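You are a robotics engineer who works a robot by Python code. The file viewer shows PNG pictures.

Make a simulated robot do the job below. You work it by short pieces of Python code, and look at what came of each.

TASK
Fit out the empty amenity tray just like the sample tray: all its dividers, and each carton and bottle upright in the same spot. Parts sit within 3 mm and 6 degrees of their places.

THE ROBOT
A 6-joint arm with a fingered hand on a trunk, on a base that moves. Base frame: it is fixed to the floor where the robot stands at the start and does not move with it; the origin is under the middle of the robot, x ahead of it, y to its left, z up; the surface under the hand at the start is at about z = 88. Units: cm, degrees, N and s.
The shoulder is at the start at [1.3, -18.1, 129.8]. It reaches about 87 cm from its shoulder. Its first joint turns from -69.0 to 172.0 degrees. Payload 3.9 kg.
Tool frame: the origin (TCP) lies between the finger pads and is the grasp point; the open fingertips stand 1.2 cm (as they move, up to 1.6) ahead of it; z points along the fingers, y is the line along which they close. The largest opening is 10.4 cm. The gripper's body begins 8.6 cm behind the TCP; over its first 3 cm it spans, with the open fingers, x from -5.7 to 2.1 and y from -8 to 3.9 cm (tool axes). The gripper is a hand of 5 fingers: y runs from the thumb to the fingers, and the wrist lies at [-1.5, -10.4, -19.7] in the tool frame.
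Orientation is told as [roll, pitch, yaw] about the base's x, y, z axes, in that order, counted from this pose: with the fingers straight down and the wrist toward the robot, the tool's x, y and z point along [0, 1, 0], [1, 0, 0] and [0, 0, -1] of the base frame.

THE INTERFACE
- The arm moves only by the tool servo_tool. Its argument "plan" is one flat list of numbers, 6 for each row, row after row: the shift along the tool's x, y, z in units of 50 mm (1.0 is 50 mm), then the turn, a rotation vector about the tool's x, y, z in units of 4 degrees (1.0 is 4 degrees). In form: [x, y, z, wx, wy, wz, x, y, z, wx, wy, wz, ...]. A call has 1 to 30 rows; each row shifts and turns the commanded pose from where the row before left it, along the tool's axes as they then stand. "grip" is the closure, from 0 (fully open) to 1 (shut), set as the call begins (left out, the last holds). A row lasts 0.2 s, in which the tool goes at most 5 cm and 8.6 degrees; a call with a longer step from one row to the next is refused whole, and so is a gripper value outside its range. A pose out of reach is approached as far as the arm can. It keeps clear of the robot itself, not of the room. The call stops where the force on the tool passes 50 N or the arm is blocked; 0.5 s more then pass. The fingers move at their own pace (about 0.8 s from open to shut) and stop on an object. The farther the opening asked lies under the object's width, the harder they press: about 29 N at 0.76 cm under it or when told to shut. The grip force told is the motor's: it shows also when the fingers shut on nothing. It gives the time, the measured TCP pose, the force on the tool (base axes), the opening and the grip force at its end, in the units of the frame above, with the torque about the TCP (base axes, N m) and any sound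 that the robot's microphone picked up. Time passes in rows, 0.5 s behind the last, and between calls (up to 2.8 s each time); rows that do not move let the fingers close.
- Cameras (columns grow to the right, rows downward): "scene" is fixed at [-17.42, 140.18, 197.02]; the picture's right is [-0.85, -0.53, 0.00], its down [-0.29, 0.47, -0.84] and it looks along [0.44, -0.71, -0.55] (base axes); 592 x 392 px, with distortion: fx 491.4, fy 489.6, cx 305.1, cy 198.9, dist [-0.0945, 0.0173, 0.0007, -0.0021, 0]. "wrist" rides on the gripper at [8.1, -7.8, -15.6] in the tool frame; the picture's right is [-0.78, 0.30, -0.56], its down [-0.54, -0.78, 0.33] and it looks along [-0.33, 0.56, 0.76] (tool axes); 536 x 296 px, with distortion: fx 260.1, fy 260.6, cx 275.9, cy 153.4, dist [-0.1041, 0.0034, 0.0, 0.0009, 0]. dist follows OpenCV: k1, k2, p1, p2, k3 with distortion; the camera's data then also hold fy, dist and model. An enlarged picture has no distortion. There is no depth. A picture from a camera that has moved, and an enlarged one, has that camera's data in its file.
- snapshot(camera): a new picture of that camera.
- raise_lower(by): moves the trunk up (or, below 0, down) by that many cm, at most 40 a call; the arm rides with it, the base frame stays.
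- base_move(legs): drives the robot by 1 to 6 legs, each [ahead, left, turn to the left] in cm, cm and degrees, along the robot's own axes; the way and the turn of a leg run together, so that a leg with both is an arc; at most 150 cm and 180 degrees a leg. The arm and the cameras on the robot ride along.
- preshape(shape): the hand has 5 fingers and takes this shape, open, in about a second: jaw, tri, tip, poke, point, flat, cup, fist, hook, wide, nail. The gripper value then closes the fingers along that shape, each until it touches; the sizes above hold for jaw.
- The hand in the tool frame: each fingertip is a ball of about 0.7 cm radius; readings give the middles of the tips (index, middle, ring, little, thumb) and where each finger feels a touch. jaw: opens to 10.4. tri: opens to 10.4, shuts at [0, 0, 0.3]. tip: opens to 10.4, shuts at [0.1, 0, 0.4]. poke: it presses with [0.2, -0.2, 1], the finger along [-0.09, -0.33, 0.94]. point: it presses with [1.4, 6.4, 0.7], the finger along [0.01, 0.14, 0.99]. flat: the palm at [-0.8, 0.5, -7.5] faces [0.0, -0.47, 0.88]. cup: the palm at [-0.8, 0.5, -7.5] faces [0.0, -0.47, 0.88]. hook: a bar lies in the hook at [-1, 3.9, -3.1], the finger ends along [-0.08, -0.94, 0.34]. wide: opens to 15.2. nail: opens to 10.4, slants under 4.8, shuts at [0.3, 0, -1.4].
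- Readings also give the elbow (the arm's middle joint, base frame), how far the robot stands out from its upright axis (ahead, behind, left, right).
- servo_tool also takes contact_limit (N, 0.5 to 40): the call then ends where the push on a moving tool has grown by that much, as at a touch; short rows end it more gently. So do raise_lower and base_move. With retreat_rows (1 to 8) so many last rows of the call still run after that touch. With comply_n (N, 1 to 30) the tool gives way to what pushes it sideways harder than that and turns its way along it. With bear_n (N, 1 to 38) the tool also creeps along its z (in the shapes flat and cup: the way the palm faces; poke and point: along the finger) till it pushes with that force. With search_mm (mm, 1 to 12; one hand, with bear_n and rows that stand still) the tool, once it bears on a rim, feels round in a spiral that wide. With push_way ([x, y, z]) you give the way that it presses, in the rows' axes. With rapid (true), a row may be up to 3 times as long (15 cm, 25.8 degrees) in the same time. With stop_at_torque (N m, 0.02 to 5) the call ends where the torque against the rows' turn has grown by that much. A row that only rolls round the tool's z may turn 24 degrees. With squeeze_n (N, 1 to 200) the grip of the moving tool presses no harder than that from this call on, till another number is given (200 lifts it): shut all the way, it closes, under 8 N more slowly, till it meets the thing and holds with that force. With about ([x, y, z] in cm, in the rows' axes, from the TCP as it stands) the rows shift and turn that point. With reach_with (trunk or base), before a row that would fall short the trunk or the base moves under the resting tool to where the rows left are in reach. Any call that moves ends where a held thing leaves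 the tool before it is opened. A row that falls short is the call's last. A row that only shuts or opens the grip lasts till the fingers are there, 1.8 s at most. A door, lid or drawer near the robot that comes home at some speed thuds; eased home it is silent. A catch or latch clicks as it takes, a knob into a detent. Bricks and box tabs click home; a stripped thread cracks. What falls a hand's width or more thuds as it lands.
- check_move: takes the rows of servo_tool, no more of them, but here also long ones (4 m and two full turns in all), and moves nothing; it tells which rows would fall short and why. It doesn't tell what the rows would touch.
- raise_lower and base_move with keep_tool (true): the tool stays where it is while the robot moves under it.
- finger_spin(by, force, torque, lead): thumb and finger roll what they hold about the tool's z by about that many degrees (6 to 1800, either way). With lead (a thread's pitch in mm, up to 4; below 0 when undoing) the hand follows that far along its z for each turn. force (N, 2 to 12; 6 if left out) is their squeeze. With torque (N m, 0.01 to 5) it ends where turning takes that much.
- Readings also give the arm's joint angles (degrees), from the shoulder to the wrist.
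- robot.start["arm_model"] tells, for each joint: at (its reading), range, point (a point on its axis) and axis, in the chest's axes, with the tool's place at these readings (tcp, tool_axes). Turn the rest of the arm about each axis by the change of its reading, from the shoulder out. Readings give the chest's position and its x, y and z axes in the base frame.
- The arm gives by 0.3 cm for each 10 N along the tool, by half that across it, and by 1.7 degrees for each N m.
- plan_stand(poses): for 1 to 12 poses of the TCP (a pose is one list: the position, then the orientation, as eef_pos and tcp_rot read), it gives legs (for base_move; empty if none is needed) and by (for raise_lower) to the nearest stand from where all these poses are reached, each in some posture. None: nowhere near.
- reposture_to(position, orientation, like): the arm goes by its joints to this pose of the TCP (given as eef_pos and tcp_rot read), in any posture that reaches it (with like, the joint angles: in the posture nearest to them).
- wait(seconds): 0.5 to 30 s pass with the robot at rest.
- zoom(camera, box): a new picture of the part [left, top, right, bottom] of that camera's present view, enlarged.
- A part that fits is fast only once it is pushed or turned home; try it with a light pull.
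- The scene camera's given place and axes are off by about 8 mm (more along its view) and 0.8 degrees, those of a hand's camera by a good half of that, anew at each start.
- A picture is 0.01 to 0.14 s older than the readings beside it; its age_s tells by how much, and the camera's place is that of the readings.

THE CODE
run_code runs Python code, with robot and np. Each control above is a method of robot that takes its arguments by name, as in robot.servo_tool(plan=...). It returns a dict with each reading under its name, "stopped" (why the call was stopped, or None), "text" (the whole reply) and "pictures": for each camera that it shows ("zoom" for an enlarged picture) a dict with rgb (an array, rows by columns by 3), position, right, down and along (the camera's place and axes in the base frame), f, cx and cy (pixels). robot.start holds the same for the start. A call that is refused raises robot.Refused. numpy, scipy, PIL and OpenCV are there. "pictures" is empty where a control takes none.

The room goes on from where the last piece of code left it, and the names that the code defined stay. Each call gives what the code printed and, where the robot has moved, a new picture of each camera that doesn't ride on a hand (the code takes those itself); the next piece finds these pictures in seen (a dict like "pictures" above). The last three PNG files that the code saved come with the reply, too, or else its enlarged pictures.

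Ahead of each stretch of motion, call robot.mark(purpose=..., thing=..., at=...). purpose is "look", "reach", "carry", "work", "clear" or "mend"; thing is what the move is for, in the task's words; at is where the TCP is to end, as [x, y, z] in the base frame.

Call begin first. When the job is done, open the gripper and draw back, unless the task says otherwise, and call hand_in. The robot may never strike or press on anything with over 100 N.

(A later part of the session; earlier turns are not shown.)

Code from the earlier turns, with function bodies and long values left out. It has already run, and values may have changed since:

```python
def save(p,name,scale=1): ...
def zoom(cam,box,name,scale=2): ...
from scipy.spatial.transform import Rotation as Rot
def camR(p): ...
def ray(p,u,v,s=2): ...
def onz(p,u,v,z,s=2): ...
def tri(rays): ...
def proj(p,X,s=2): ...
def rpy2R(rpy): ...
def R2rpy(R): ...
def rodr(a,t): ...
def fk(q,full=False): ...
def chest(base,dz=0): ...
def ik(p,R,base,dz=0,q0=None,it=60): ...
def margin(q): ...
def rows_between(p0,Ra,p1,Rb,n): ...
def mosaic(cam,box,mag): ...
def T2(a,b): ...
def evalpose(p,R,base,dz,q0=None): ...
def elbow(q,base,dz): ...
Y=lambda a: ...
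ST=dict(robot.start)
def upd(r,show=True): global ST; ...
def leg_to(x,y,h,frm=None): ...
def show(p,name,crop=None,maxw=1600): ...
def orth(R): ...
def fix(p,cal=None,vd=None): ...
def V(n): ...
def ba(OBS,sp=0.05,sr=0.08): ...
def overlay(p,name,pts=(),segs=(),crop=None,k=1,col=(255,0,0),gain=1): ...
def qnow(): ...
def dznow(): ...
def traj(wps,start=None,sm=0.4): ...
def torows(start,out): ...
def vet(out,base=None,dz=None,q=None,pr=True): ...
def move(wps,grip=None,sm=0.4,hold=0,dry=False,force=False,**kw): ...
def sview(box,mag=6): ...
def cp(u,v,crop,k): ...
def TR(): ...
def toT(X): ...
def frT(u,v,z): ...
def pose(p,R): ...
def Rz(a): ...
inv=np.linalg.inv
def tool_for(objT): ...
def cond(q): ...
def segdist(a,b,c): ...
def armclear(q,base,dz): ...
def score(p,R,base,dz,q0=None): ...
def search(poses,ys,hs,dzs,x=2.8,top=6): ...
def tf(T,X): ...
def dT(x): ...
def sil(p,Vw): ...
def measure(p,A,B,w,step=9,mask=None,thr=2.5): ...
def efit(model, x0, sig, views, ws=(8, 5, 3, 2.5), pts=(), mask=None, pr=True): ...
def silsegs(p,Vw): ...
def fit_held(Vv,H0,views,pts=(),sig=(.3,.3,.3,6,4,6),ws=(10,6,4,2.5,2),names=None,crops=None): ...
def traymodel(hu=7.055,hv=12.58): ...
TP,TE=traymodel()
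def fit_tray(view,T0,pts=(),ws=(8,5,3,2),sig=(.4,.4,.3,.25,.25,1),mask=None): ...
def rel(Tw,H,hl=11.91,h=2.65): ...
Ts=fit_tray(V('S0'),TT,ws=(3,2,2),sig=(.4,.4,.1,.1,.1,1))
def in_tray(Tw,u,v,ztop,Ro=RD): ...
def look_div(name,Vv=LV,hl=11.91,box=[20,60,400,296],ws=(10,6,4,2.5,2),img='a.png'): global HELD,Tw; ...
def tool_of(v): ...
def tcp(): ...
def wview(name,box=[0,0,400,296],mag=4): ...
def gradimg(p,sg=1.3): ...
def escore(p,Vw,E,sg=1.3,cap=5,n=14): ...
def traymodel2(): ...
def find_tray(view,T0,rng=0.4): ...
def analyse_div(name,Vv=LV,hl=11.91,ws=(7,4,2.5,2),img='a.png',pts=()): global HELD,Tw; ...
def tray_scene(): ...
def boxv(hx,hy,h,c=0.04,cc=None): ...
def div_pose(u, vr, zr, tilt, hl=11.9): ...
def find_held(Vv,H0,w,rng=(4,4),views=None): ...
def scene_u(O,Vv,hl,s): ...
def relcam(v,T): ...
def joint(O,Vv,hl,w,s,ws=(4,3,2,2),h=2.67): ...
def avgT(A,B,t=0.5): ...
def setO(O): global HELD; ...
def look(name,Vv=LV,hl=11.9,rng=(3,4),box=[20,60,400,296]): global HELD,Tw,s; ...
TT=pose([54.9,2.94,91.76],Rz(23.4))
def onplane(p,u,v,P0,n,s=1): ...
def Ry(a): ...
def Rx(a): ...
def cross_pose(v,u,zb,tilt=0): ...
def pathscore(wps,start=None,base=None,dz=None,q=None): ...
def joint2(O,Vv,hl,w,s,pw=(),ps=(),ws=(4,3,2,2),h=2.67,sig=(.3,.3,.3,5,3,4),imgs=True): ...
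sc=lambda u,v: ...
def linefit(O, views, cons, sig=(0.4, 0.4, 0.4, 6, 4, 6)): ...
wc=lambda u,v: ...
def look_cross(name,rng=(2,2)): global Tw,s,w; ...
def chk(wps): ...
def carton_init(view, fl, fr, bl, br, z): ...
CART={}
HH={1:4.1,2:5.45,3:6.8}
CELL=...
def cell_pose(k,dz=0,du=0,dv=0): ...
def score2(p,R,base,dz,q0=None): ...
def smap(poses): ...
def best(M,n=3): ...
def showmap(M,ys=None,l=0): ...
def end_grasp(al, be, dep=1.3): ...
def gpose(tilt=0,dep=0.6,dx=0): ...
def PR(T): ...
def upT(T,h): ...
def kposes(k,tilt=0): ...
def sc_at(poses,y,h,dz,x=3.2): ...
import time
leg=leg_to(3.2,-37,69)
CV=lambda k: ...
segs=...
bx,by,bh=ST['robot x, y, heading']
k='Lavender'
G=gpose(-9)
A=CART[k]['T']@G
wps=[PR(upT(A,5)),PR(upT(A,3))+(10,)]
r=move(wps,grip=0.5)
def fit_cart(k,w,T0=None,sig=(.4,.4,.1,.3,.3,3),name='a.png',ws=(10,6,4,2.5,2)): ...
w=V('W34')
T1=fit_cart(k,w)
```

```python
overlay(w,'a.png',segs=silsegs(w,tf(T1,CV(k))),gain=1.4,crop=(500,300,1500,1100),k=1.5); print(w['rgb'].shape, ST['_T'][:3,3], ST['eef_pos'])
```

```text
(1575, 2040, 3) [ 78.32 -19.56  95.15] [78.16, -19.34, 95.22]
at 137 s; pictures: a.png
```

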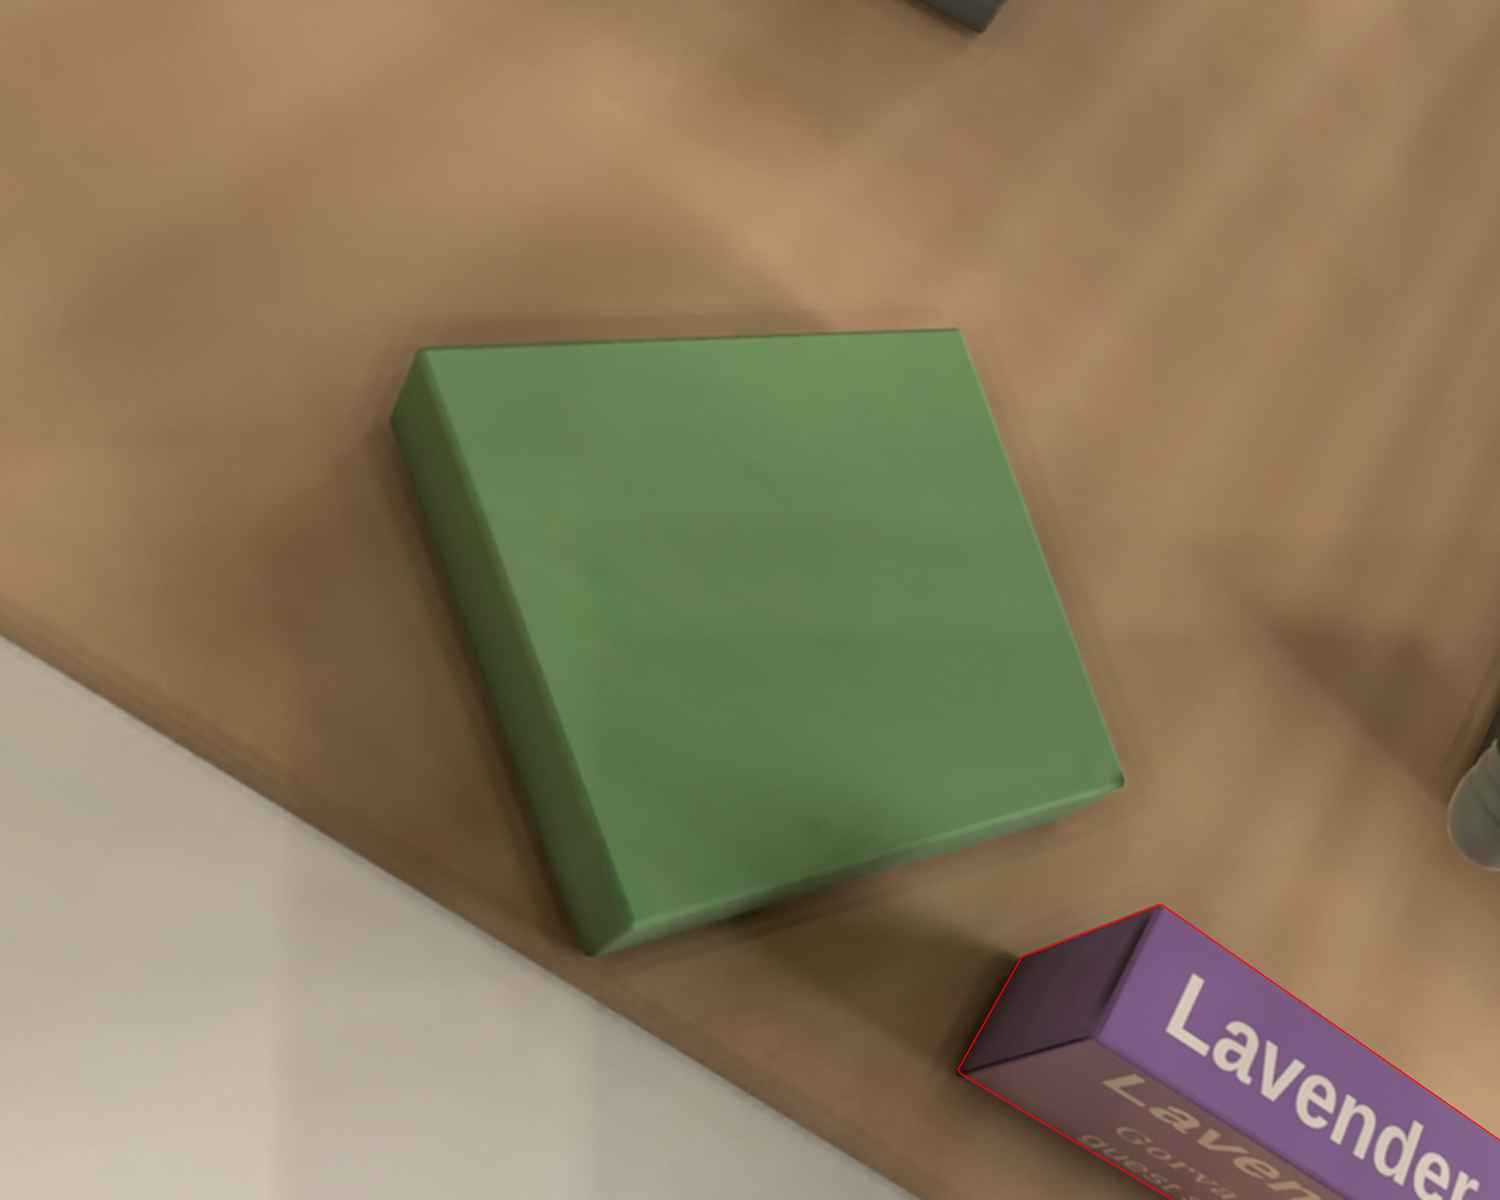

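```python
def upright(T):
    return pose(T[:3,3],Y(R2rpy(T[:3,:3])[2]))
T1u=upright(T1); T1u[2,3]=92.08
A=T1u@G
r=move([PR(A)+(8,)],grip=0.62)
r=upd(robot.servo_tool(plan=[0]*6,grip=1.0,squeeze_n=10)); print(r['fingertips'],r['touch'])
HELD=inv(A)@T1u
wview('W35',[100,100,400,296]); w=V('W35')
H=fit_held(CV(k),HELD,[w]); overlay(w,'a.png',segs=silsegs(w,tf(pose(*tcp())@H,CV(k))),gain=1.4); print(HELD[:3,3],Rot.from_matrix(HELD[:3,:3]).as_rotvec(degrees=True))
```

```text
rows 5 min margin 38 at 4, max dq 4, lowest elbow [ 47.98 -41.49 117.33] end q [ 27.  53.  48.  74. -62. -66.]
stop None t 138.3 p [78.14, -19.19, 91.54] rot [-8.6, -0.2, 90.7] F [0.3, -1.1, -0.3] M [0.01, -0.01, 0.0] gap 3.88 gf 0.0
   q [25.5, 52.8, 0.0, 50.9, 73.6, -61.9, -63.0] base [1.98, -37.03, 68.2] trunk [-43.9, 1.8] {}
   err [-0.17  0.33 -0.24] [ 0.19  0.4  -0.21]
stop None t 140.0 p [78.19, -19.11, 91.58] rot [-8.6, -0.3, 90.7] F [-0.6, 0.2, -0.1] M [0.0, -0.02, -0.01] gap 1.47 gf 10.0
   q [25.6, 52.7, 0.0, 50.8, 73.5, -61.9, -63.0] base [1.98, -37.03, 68.2] trunk [-43.9, 1.8] {'touch': [[0.86, 0.78, 0.43], [-0.87, 0.79, 0.41], None, None, [0.04, -1.2, 0.29]]}
[[0.91, 1.31, 0.4], [-0.9, 1.33, 0.37], [-2.45, -0.65, -5.98], [-3.59, -0.63, -6.59], [0.0, -1.72, 0.33]] [[0.86, 0.78, 0.43], [-0.87, 0.79, 0.41], None, None, [0.04, -1.2, 0.29]]
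fit [(80, 0.32, 0.95)] []
held [-0.05 -0.16 -0.93] [ 1.38  9.08 -0.53]
[-0.09  0.   -0.29] [0. 9. 0.]
at 140 s; pictures: scene, a.png
```

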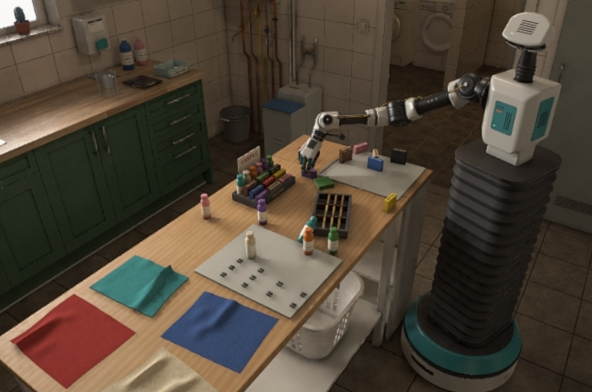

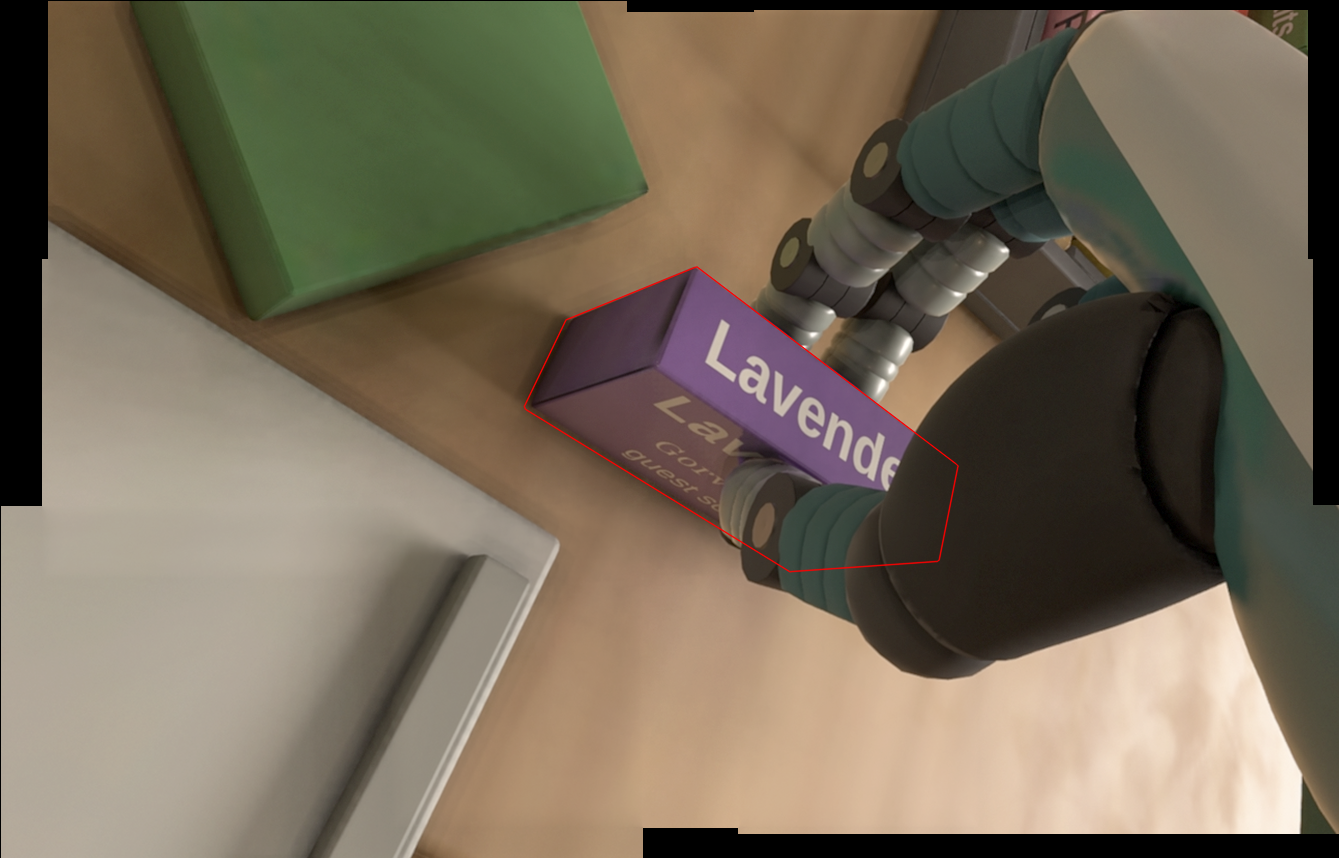

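```python
def box8(hx,hy,h): return np.array([[sx*hx,sy*hy,z] for sx in(-1,1) for sy in(-1,1) for z in(0,h)],float)
FACES=[(0,[0,1,3,2],-1),(0,[4,5,7,6],1),(1,[0,1,5,4],-1),(1,[2,3,7,6],1),(2,[0,2,6,4],-1),(2,[1,3,7,5],1)]
def visedges(v,T,B):
    c=tf(inv(T),v['position']); E=set()
    for ax,idx,sg in FACES:
        d=c-B[idx].mean(0)
        if sg*d[ax]/np.linalg.norm(d)>0.08:
            for a,b in zip(idx,idx[1:]+idx[:1]): E.add((min(a,b),max(a,b)))
    return sorted(E)
CB=lambda k:box8(3.46,0.96,HH[CELL[k][0]])
def fitbox(k,views,T0,sig,ws=(6,4,2.5,2),pts=(),pr=True):
    B=CB(k)
    x=efit(lambda x:(tf(T0@dT(x),B),lambda v:visedges(v,T0@dT(x),B)),np.zeros(6),sig,views,ws=ws,pr=pr,pts=[(v,(lambda x,P_=P_:tf(T0@dT(x),P_)),uv) for v,P_,uv in pts])
    return T0@dT(x)
def boxsegs(k,v,T,col=(255,0,0)):
    B=CB(k); W_=tf(T,B); return [(W_[i],W_[j],col) for i,j in visedges(v,T,B)]
Tt=pose(*tcp()); H0=H.copy(); H0[:3,3]=[-0.2,-0.2,-0.66]
for sig in [(.3,.3,.3,2,2,2),(.3,.05,.1,1,1,1)]:
    T=fitbox(k,[w],Tt@H0,sig); H=inv(Tt)@T; print(H[:3,3],Rot.from_matrix(H[:3,:3]).as_rotvec(degrees=True))
overlay(w,'a.png',segs=boxsegs(k,w,T),gain=1.4,crop=(450,200,1050,650),k=2)
HELD=H
ST.pop('_T',None); p,R=tcp()
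B0=tool_for(TT@cell_pose(k,dz=2.68+1.2)); B1=tool_for(TT@cell_pose(k,dz=2.68+3.2))
wps=[(p+[0,0,2.5],R,12),(p+[-2,1.5,6],R,18),B1+(20,),B0+(8,)]
print(B0[0],R2rpy(B0[1]),chk(wps),pathscore(wps))
```

```text
fit [(71, 0.21, 0.92)] []
[-0.1  -0.2  -0.97] [ 2.74  7.98 -0.24]
fit [(57, 0.41, 0.86)] []
[-0.2  -0.14 -0.65] [ 1.95  8.41 -0.25]
[47.31  8.4  96.39] [-8.41 -1.96 23.3 ] every row is in reach (array([14.7,  3.7,  4.7]), 16)
at 140 s; pictures: scene, a.png
```

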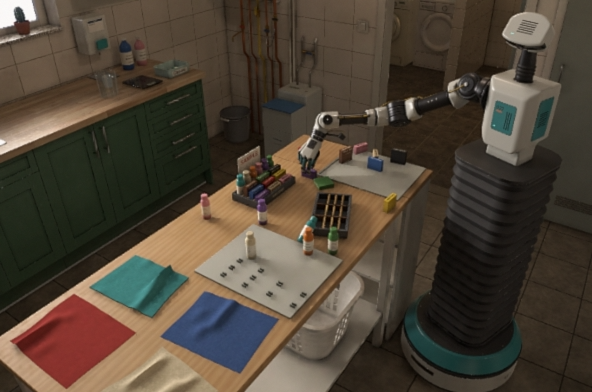

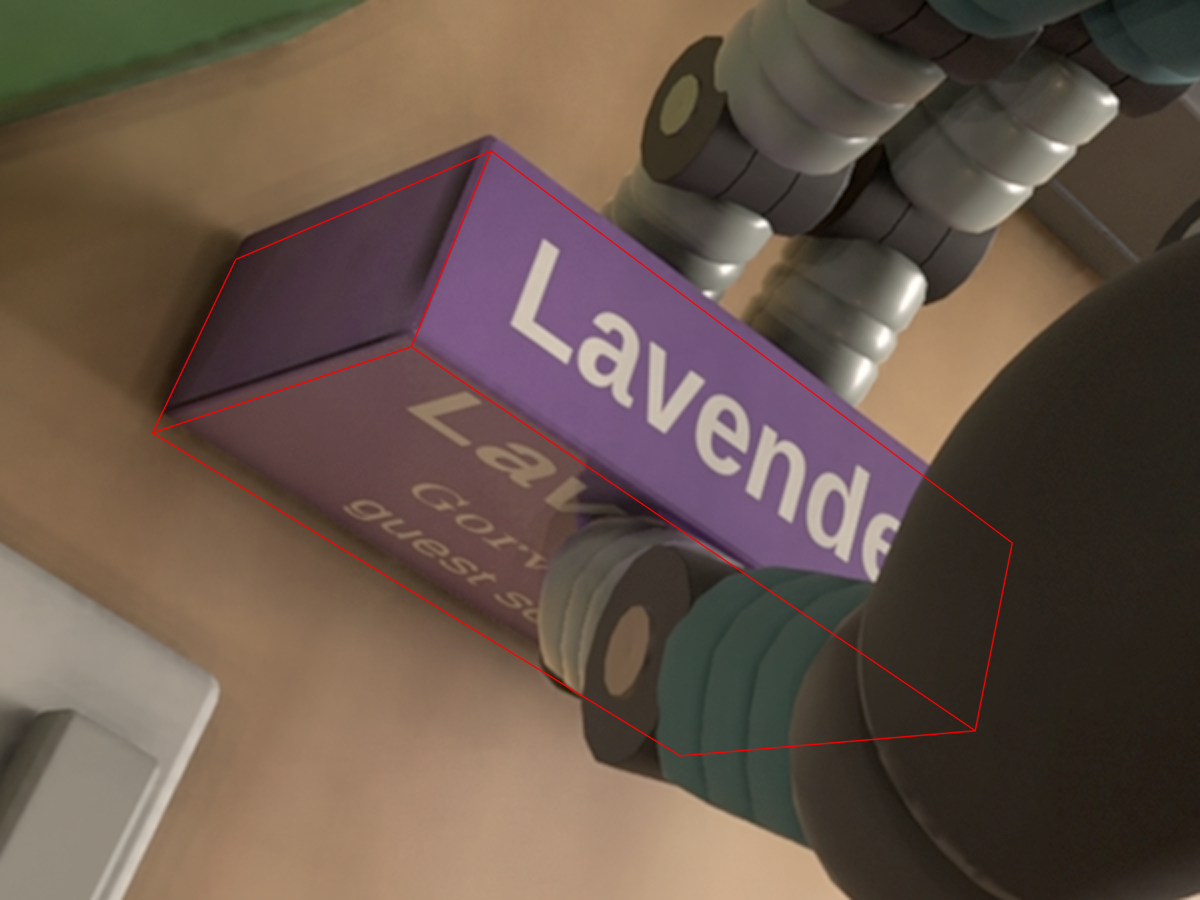

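```python
HELD=dT(np.array([-0.15,-0.12,-0.72,1.0,8.6,-0.3]))
B0=tool_for(TT@cell_pose(k,dz=2.68+1.0)); B1=tool_for(TT@cell_pose(k,dz=2.68+3.2))
wps=[(p+[0,0,2.5],R,12),(p+[-2,1.5,6],R,18),B1+(20,),B0+(8,)]
robot.mark(purpose="carry",thing="Lavender carton",at=list(map(float,tool_for(TT@cell_pose(k))[0])))
r=move(wps); print(r['touch'])
wview('W36',[20,60,400,296]); w=V('W36'); s=tray_scene(); Tw=find_tray(w,TT)
O=inv(Tw)@pose(*tcp())@HELD
overlay(relcam(w,Tw),'a.png',segs=[(TP[i],TP[j],(0,255,0)) for i,j in TE]+boxsegs(k,relcam(w,Tw),O),gain=1.5,crop=(500,200,1700,1000),k=1.3)
overlay(relcam(s,Ts),'b.png',segs=boxsegs(k,relcam(s,Ts),O),gain=1.5,k=2.5)
```

```text
rows 16 min margin 15 at 14, max dq 16, lowest elbow [ 32.62 -30.99 105.68] end q [ 35.  -8.  67. -40. -82.  44.]
stop None t 143.7 p [46.99, 8.07, 96.15] rot [-9.0, -1.2, 23.6] F [0.1, 0.2, -0.7] M [-0.03, 0.0, 0.02] gap 1.42 gf 10.0
   q [35.0, -8.8, 0.0, 67.5, -40.8, -81.7, 43.7] base [1.98, -37.03, 68.2] trunk [-43.9, 1.8] {'touch': [[0.84, 0.69, 0.4], [-0.88, 0.81, 0.44], None, None, [-0.01, -1.2, 0.26]]}
   err [-0.32 -0.26  0.02] [-0.3  -0.33  0.42]
[[0.84, 0.69, 0.4], [-0.88, 0.81, 0.44], None, None, [-0.01, -1.2, 0.26]]
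tray moved by (u,v,yaw) [ 0.    0.02 -0.03]
tray 3.17 [54.85  2.93 91.65] [ 0.05  0.05 23.31]
at 144 s; pictures: scene, a.png, b.png
```

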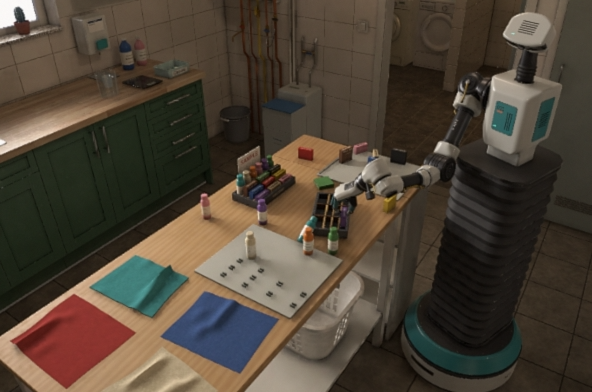

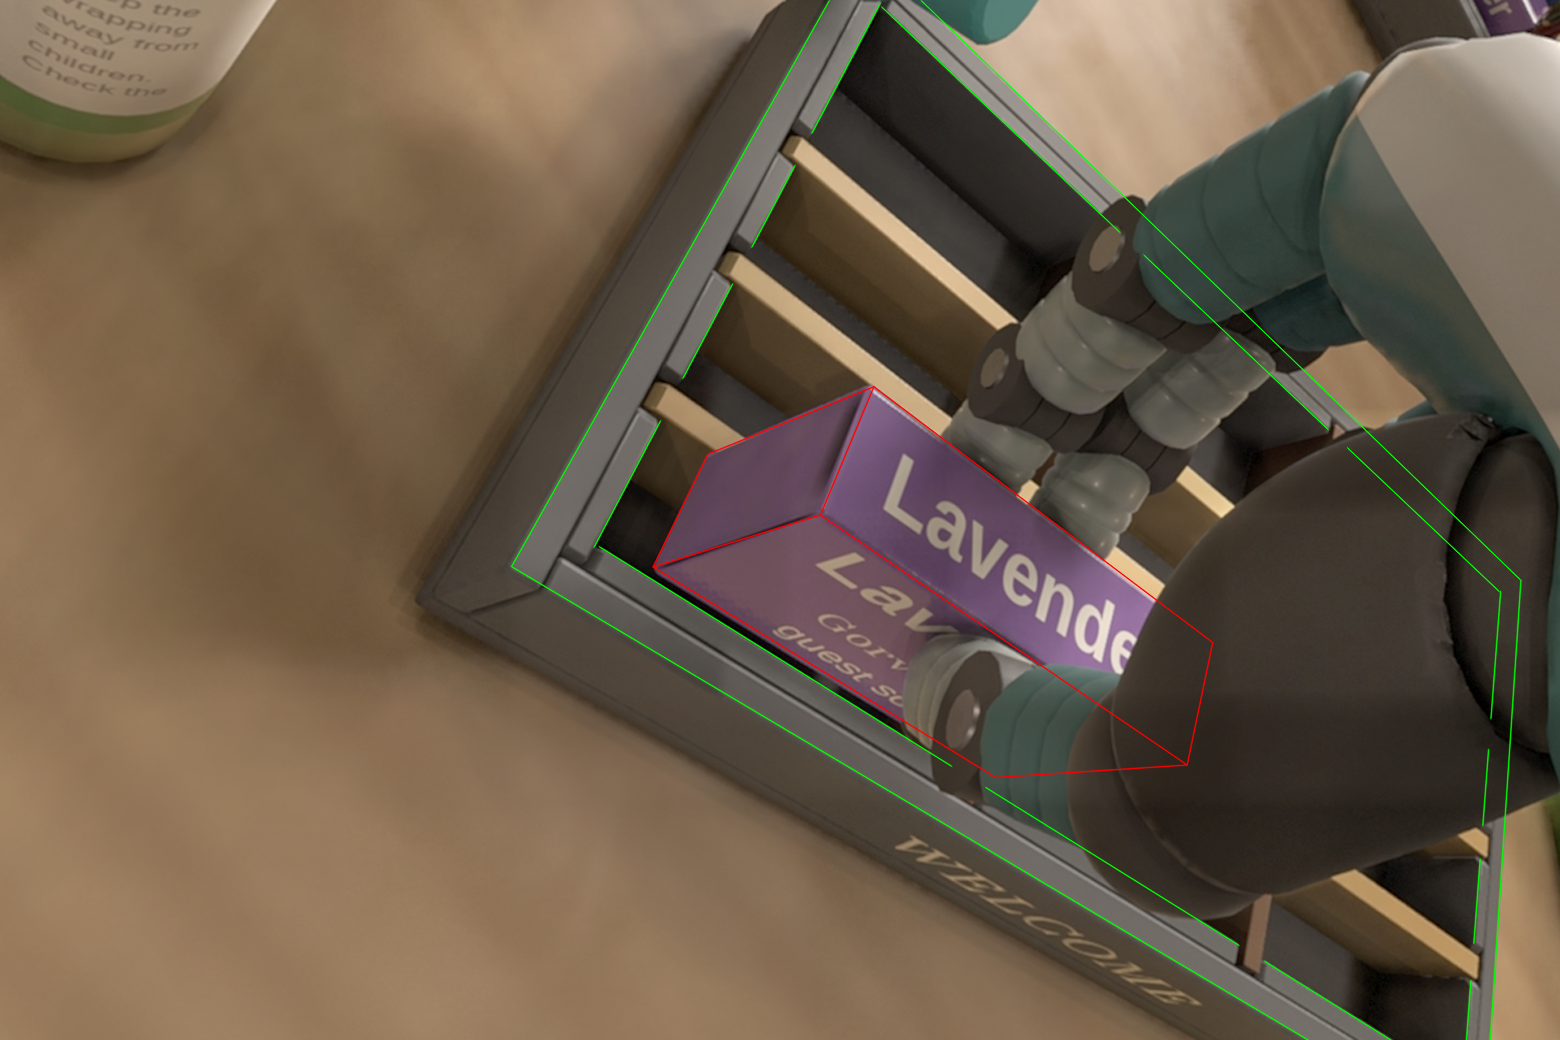

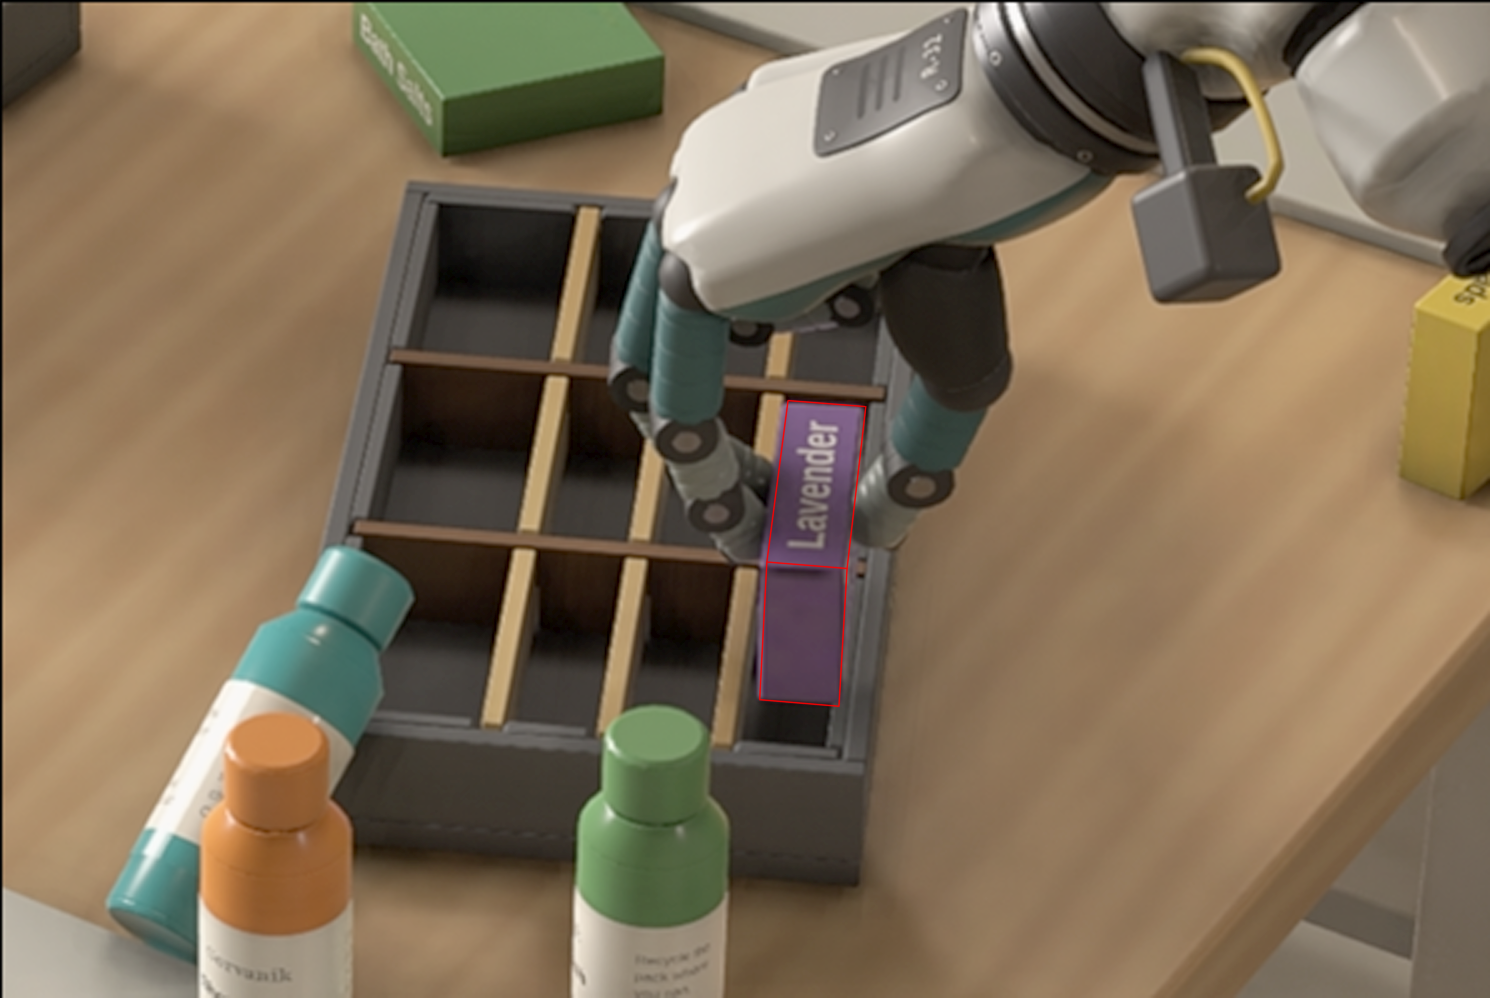

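```python
CV=lambda k:boxv(3.5,1.0,HH[CELL[k][0]],0.07)
def joint_cart(k,w,s,O,sig=(.2,.1,.2,1.5,1.5,1.5),ws=(4,3,2,2),mw=None):
    vs=[relcam(w,Tw),relcam(s,Ts)]; Vv=CV(k); h=HH[CELL[k][0]]
    x=efit(lambda x:(tf(O@dT(x),Vv),None),np.zeros(6),sig,vs,ws=ws); O=O@dT(x); C=cell_pose(k)
    c0=np.array([C[0,3],C[1,3],0])
    print('dx',x.round(2),'| +end bottom',(tf(O,[3.5,0,h])-c0).round(2),' -end bottom',(tf(O,[-3.5,0,h])-c0).round(2),' top mid',(O[:3,3]-c0).round(2))
    uv=proj(vs[0],tf(O,Vv),1); cx,cy=uv.mean(0).astype(int); H_,W_=w['rgb'].shape[:2]
    overlay(vs[0],'a.png',segs=[(TP[i],TP[j],(0,255,0)) for i,j in TE]+silsegs(vs[0],tf(O,Vv)),gain=1.5,crop=(max(0,cx-480),max(0,cy-330),min(W_,cx+380),min(H_,cy+300)),k=1.5)
    uv=proj(vs[1],tf(O,Vv),1); cx,cy=uv.mean(0).astype(int); H_,W_=s['rgb'].shape[:2]
    overlay(vs[1],'b.png',segs=silsegs(vs[1],tf(O,Vv)),gain=1.5,k=3,crop=(max(0,cx-130),max(0,cy-130),min(W_,cx+130),min(H_,cy+130)))
    return O
O=joint_cart(k,w,s,O); H_old=HELD.copy(); setO(O); print(HELD[:3,3],Rot.from_matrix(HELD[:3,:3]).as_rotvec(degrees=True))
```

```text
fit [(79, 0.17, 0.9), (24, 0.28, 0.71)] []
dx [-0.03  0.11  0.14  1.65 -0.62  0.43] | +end bottom [-0.39  3.11  0.66]  -end bottom [-0.4  -3.88  0.8 ]  top mid [-0.3  -0.31  4.83]
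[-0.16 -0.01 -0.57] [ 2.68  7.97 -0.  ]
at 144 s; pictures: a.png, b.png
```

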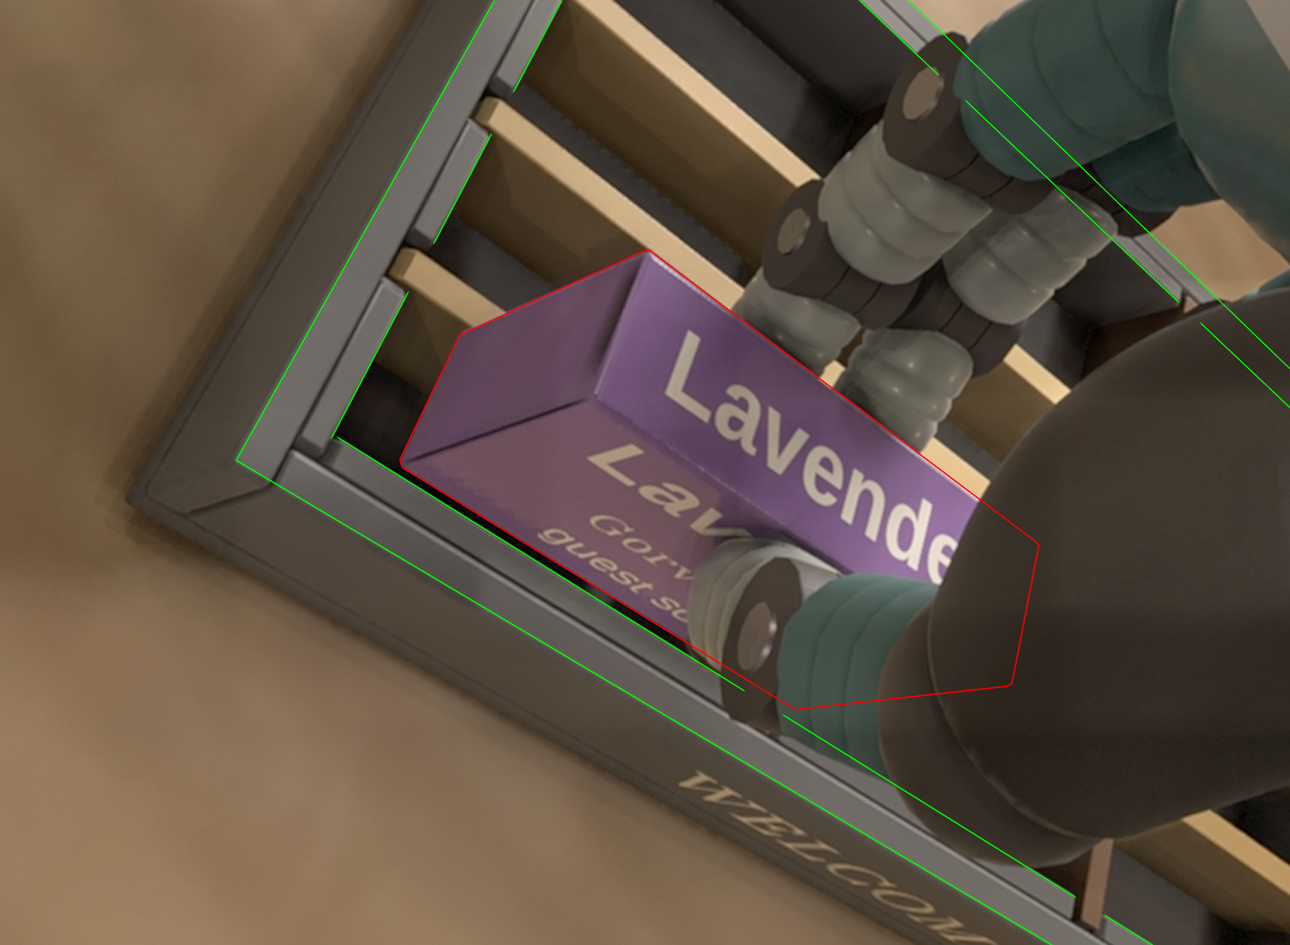

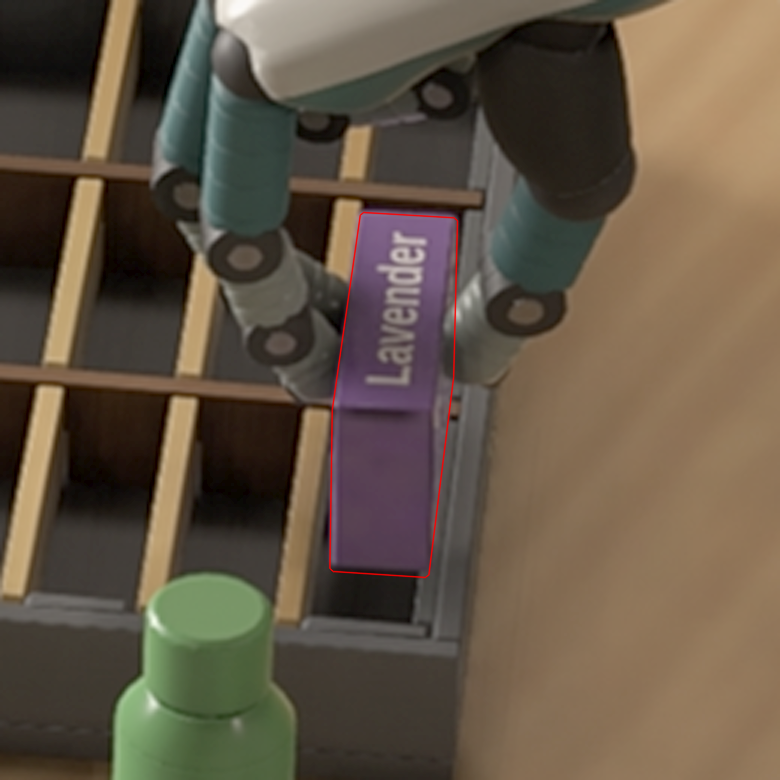

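```python
def seat(k,z0,z1=0.15,cl=3.5,du=0,dv=0):
    a=tool_for(Tw@cell_pose(k,dz=2.68+z0,du=du,dv=dv)); b=tool_for(Tw@cell_pose(k,dz=2.68+z0-0.15,du=du,dv=dv)); c=tool_for(Tw@cell_pose(k,dz=z1,du=du,dv=dv))
    r=move([a+(2.2,10),b+(0.8,),c+(3,)],sm=0.2,contact_limit=cl); print(r['touch'])
    return r
r=seat(k,0.6,0.2)
wview('W37',[20,60,400,296]); w=V('W37'); s=tray_scene(); Tw=find_tray(w,TT)
O=inv(Tw)@pose(*tcp())@HELD; print((O[:3,3]-cell_pose(k)[:3,3]).round(2))
overlay(relcam(w,Tw),'a.png',segs=[(TP[i],TP[j],(0,255,0)) for i,j in TE]+boxsegs(k,relcam(w,Tw),O),gain=1.5,crop=(500,200,1700,1000),k=1.1)
overlay(relcam(s,Ts),'b.png',gain=1.5,k=2)
```

```text
rows 8 min margin 15 at 1, max dq 1, lowest elbow [ 22.38 -22.1  107.78] end q [ 33.  -8.  64. -41. -76.  48.]
stop stopped in row 8: the force on the tool changed by as much as was asked; the commanded pose now lies on the row's line, as far along as the tool got t 146.2 p [47.22, 8.25, 93.01] rot [-7.8, -2.8, 23.5] F [0.5, 0.2, 1.1] M [0.03, -0.01, -0.02] gap 1.41 gf 10.1
   q [33.1, -8.5, 0.0, 64.3, -41.8, -75.9, 48.0] base [1.98, -37.03, 68.2] trunk [-43.9, 1.8] {'touch': [[0.84, 0.72, 0.45], [-0.89, 0.82, 0.41], None, None, [0.13, -1.33, 0.4]]}
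   err [ 0.05 -0.08  0.32] [ 0.19 -0.12  0.02]
[[0.84, 0.72, 0.45], [-0.89, 0.82, 0.41], None, None, [0.13, -1.33, 0.4]]
tray moved by (u,v,yaw) [-0.    0.02  0.06]
tray 2.62 [54.86  3.   91.83] [ 0.08  0.12 23.36]
[-0.12 -0.03  0.32]
at 146 s; pictures: scene, a.png, b.png
```

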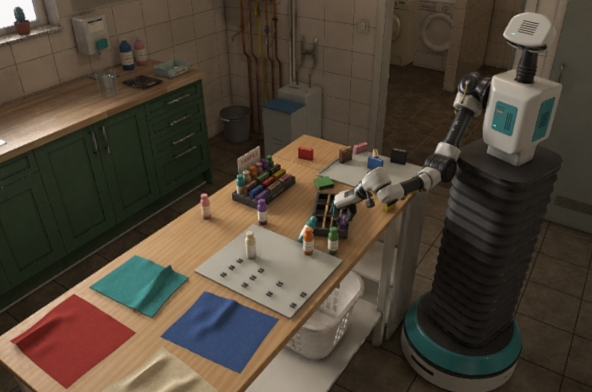

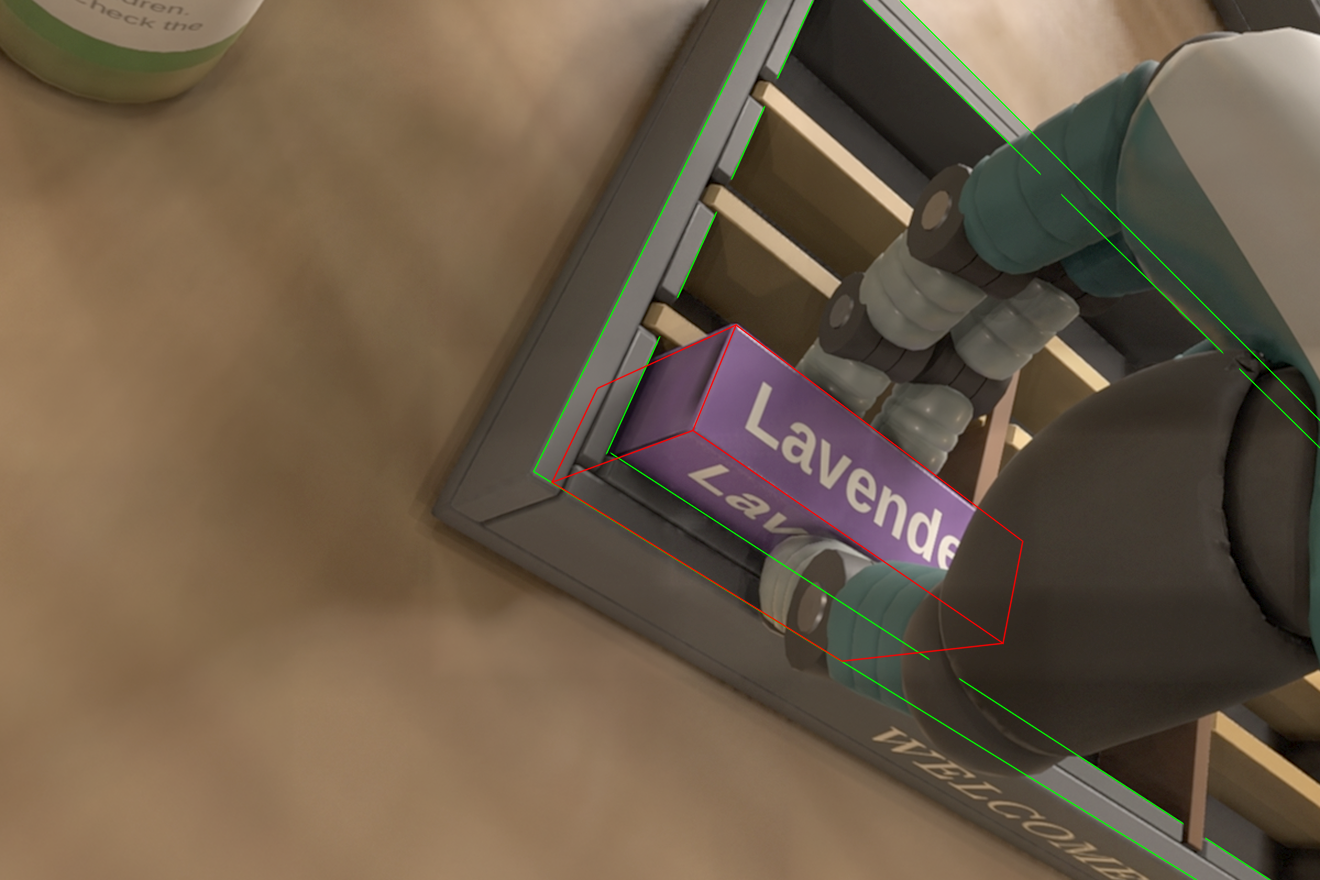

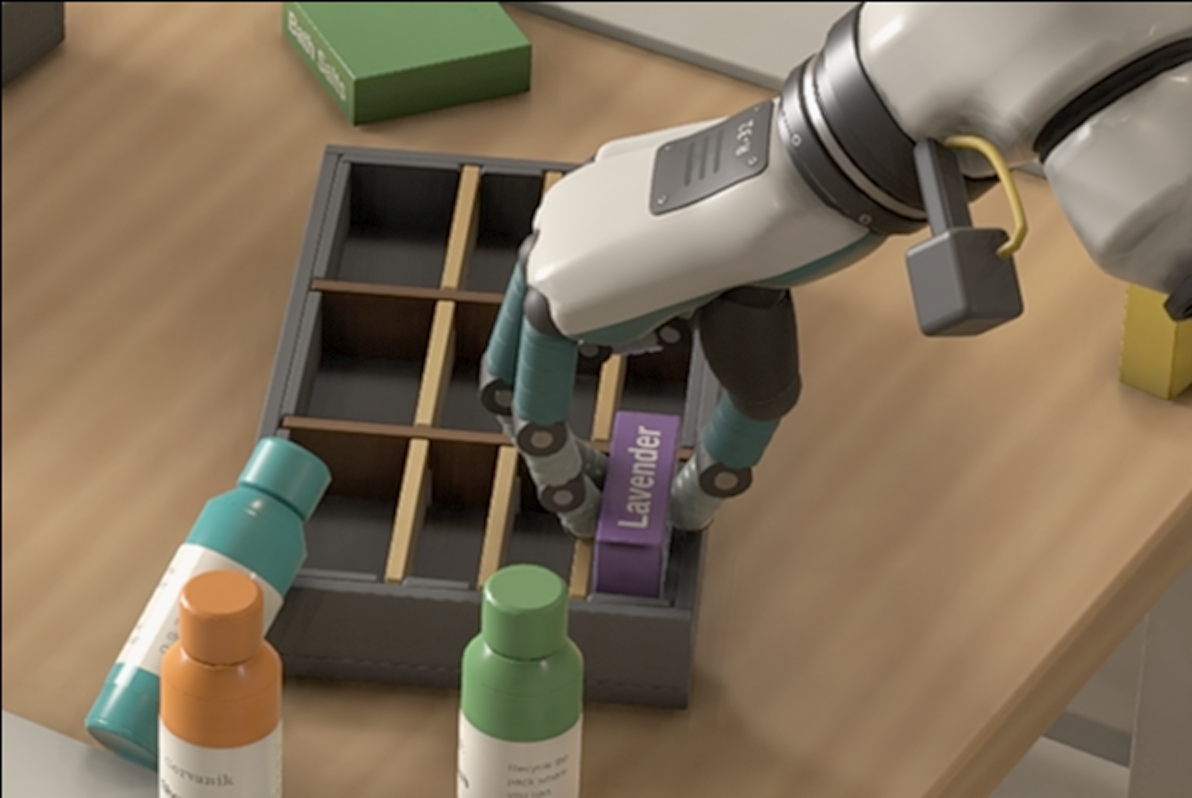

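```python
def ride(p,R,b0,b1):
    Rr=Rz(b1[2]-b0[2]); return Rr@(p-[b0[0],b0[1],0])+[b1[0],b1[1],0],Rr@R
t0=time.time()
YS=np.arange(-62,-30,4); HS=np.arange(15,96,5)
SM={}
for kk in ['Oatmeal','Rose','Shower Cap','Cotton Pads','Shoe Mitt','Sleep Mask']:
    for tilt in (0,-9):
        pk,pl=kposes(kk,tilt)
        SM[kk,tilt]=(np.array([[sc_at(pk,y,h,3.9) for h in HS] for y in YS]),np.array([[sc_at(pl,y,h,3.9) if h>=45 else -9 for h in HS] for y in YS]))
    if time.time()-t0>45: break
for (kk,tilt),(a,b) in SM.items():
    print(kk,tilt,[(int(y),[int(h) for h in HS[a[i]>0.75][[0,-1]]] if (a[i]>0.75).any() else None,[int(h) for h in HS[b[i]>0.9][[0,-1]]] if (b[i]>0.9).any() else None) for i,y in enumerate(YS)])
```

```text
Oatmeal 0 [(-62, [30, 60], [95, 95]), (-58, [30, 55], [80, 95]), (-54, [25, 50], [70, 95]), (-50, [20, 45], [60, 95]), (-46, [15, 40], [60, 95]), (-42, [15, 35], [60, 95]), (-38, [15, 30], [60, 90]), (-34, [15, 30], [65, 70])]
Oatmeal -9 [(-62, [40, 65], None), (-58, [35, 60], [90, 95]), (-54, [35, 55], [75, 95]), (-50, [30, 50], [65, 95]), (-46, [25, 45], [65, 95]), (-42, [15, 40], [60, 95]), (-38, [15, 35], [60, 95]), (-34, [15, 30], [60, 80])]
Rose 0 [(-62, None, [75, 95]), (-58, None, [65, 95]), (-54, None, [60, 95]), (-50, None, [55, 95]), (-46, None, [55, 90]), (-42, None, [55, 85]), (-38, None, [55, 80]), (-34, None, [60, 80])]
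Rose -9 [(-62, [65, 70], [85, 95]), (-58, [65, 65], [70, 95]), (-54, [60, 60], [60, 95]), (-50, [60, 60], [60, 95]), (-46, None, [60, 95]), (-42, None, [55, 90]), (-38, None, [55, 85]), (-34, None, [60, 65])]
Shower Cap 0 [(-62, [25, 65], None), (-58, [25, 60], None), (-54, [20, 55], [95, 95]), (-50, [15, 50], [80, 95]), (-46, [25, 45], [70, 95]), (-42, [25, 40], [65, 95]), (-38, [20, 35], [60, 95]), (-34, [20, 35], [60, 95])]
Shower Cap -9 [(-62, [30, 65], None), (-58, [25, 60], None), (-54, [25, 55], None), (-50, [20, 50], [90, 95]), (-46, [15, 45], [75, 95]), (-42, [15, 40], [65, 95]), (-38, [15, 35], [65, 95]), (-34, [15, 30], [65, 90])]
Cotton Pads 0 [(-62, [95, 95], [80, 95]), (-58, [90, 95], [70, 95]), (-54, [85, 95], [60, 95]), (-50, [85, 90], [55, 95]), (-46, [80, 85], [55, 90]), (-42, [75, 80], [50, 85]), (-38, [75, 75], [50, 80]), (-34, [70, 70], [50, 75])]
Cotton Pads -9 [(-62, [85, 95], [90, 95]), (-58, [85, 95], [75, 95]), (-54, [80, 90], [65, 95]), (-50, [80, 85], [55, 95]), (-46, [75, 80], [55, 95]), (-42, [70, 75], [55, 90]), (-38, [70, 70], [55, 85]), (-34, [65, 65], [50, 80])]
Shoe Mitt 0 [(-62, [35, 75], None), (-58, [30, 70], None), (-54, [25, 70], None), (-50, [25, 65], [85, 95]), (-46, [20, 60], [75, 95]), (-42, [15, 55], [60, 95]), (-38, [15, 50], [60, 95]), (-34, [15, 45], [60, 95])]
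Shoe Mitt -9 [(-62, [45, 80], None), (-58, [35, 70], None), (-54, [30, 70], None), (-50, [25, 65], [95, 95]), (-46, [20, 60], [80, 95]), (-42, [15, 60], [70, 95]), (-38, [15, 55], [60, 95]), (-34, [15, 50], [60, 95])]
Sleep Mask 0 [(-62, [40, 50], [85, 95]), (-58, [35, 45], [75, 95]), (-54, [30, 40], [65, 95]), (-50, [25, 35], [55, 95]), (-46, [25, 30], [50, 90]), (-42, [20, 25], [50, 85]), (-38, [15, 25], [50, 80]), (-34, [15, 20], [45, 75])]
Sleep Mask -9 [(-62, [35, 45], [95, 95]), (-58, [35, 40], [80, 95]), (-54, [30, 35], [70, 95]), (-50, [25, 30], [60, 95]), (-46, [20, 30], [55, 95]), (-42, [15, 25], [50, 90]), (-38, [15, 20], [50, 85]), (-34, [15, 15], [50, 80])]
at 146 s; pictures: none, as the robot has not moved
```

```python
def release(thing,g=0.68,h=6,extra=()):
    ST.pop('_T',None); p,R=tcp()
    wps=[(p+[0,0,0.01],R,0.03),(p+[0,0,2.2],R,10)]+([(p+[0,0,h],R,18)] if not extra else list(extra))
    robot.mark(purpose="clear",thing=thing,at=list(map(float,wps[-1][0])))
    return move(wps,grip=g)
b0=ST['robot x, y, heading']; b1=[3.0,-49,42]
ST.pop('_T',None); p,R=tcp()
k2='Oatmeal'; G=gpose(0); A=CART[k2]['T']@G
p1,R1=ride(p+[0,0,6],R,b0,b1); print(p1,R2rpy(R1))
wps=[PR(upT(A,6.5)),PR(upT(A,3))+(10,)]
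print(pathscore(wps,(p1,R1),b1), pathscore([(p+[0,0,6],R)]))
r=release('Lavender carton')
s=tray_scene(); show(s,'a.png')
```

```text
[ 63.58 -28.35  99.01] [-7.8 -2.8 -2.7]
(array([15. ,  6.7,  4. ]), 10) (array([14.3, 10.7,  9.5]), 4)
rows 6 min margin 14 at 5, max dq 3, lowest elbow [ 22.36 -22.17 107.72] end q [ 35.  -9.  72. -41. -84.  42.]
stop None t 148.8 p [47.04, 8.52, 98.94] rot [-7.8, -2.8, 23.5] F [0.7, -0.1, -0.5] M [0.01, 0.01, -0.02] gap 3.29 gf 0.1
   q [36.0, -9.3, 0.0, 70.9, -41.4, -83.6, 42.1] base [1.98, -37.03, 68.2] trunk [-43.9, 1.8] {}
   err [-0.18  0.27 -0.07] [0. 0. 0.]
tray moved by (u,v,yaw) [0.01 0.02 0.03]
at 149 s; pictures: scene, a.png
```

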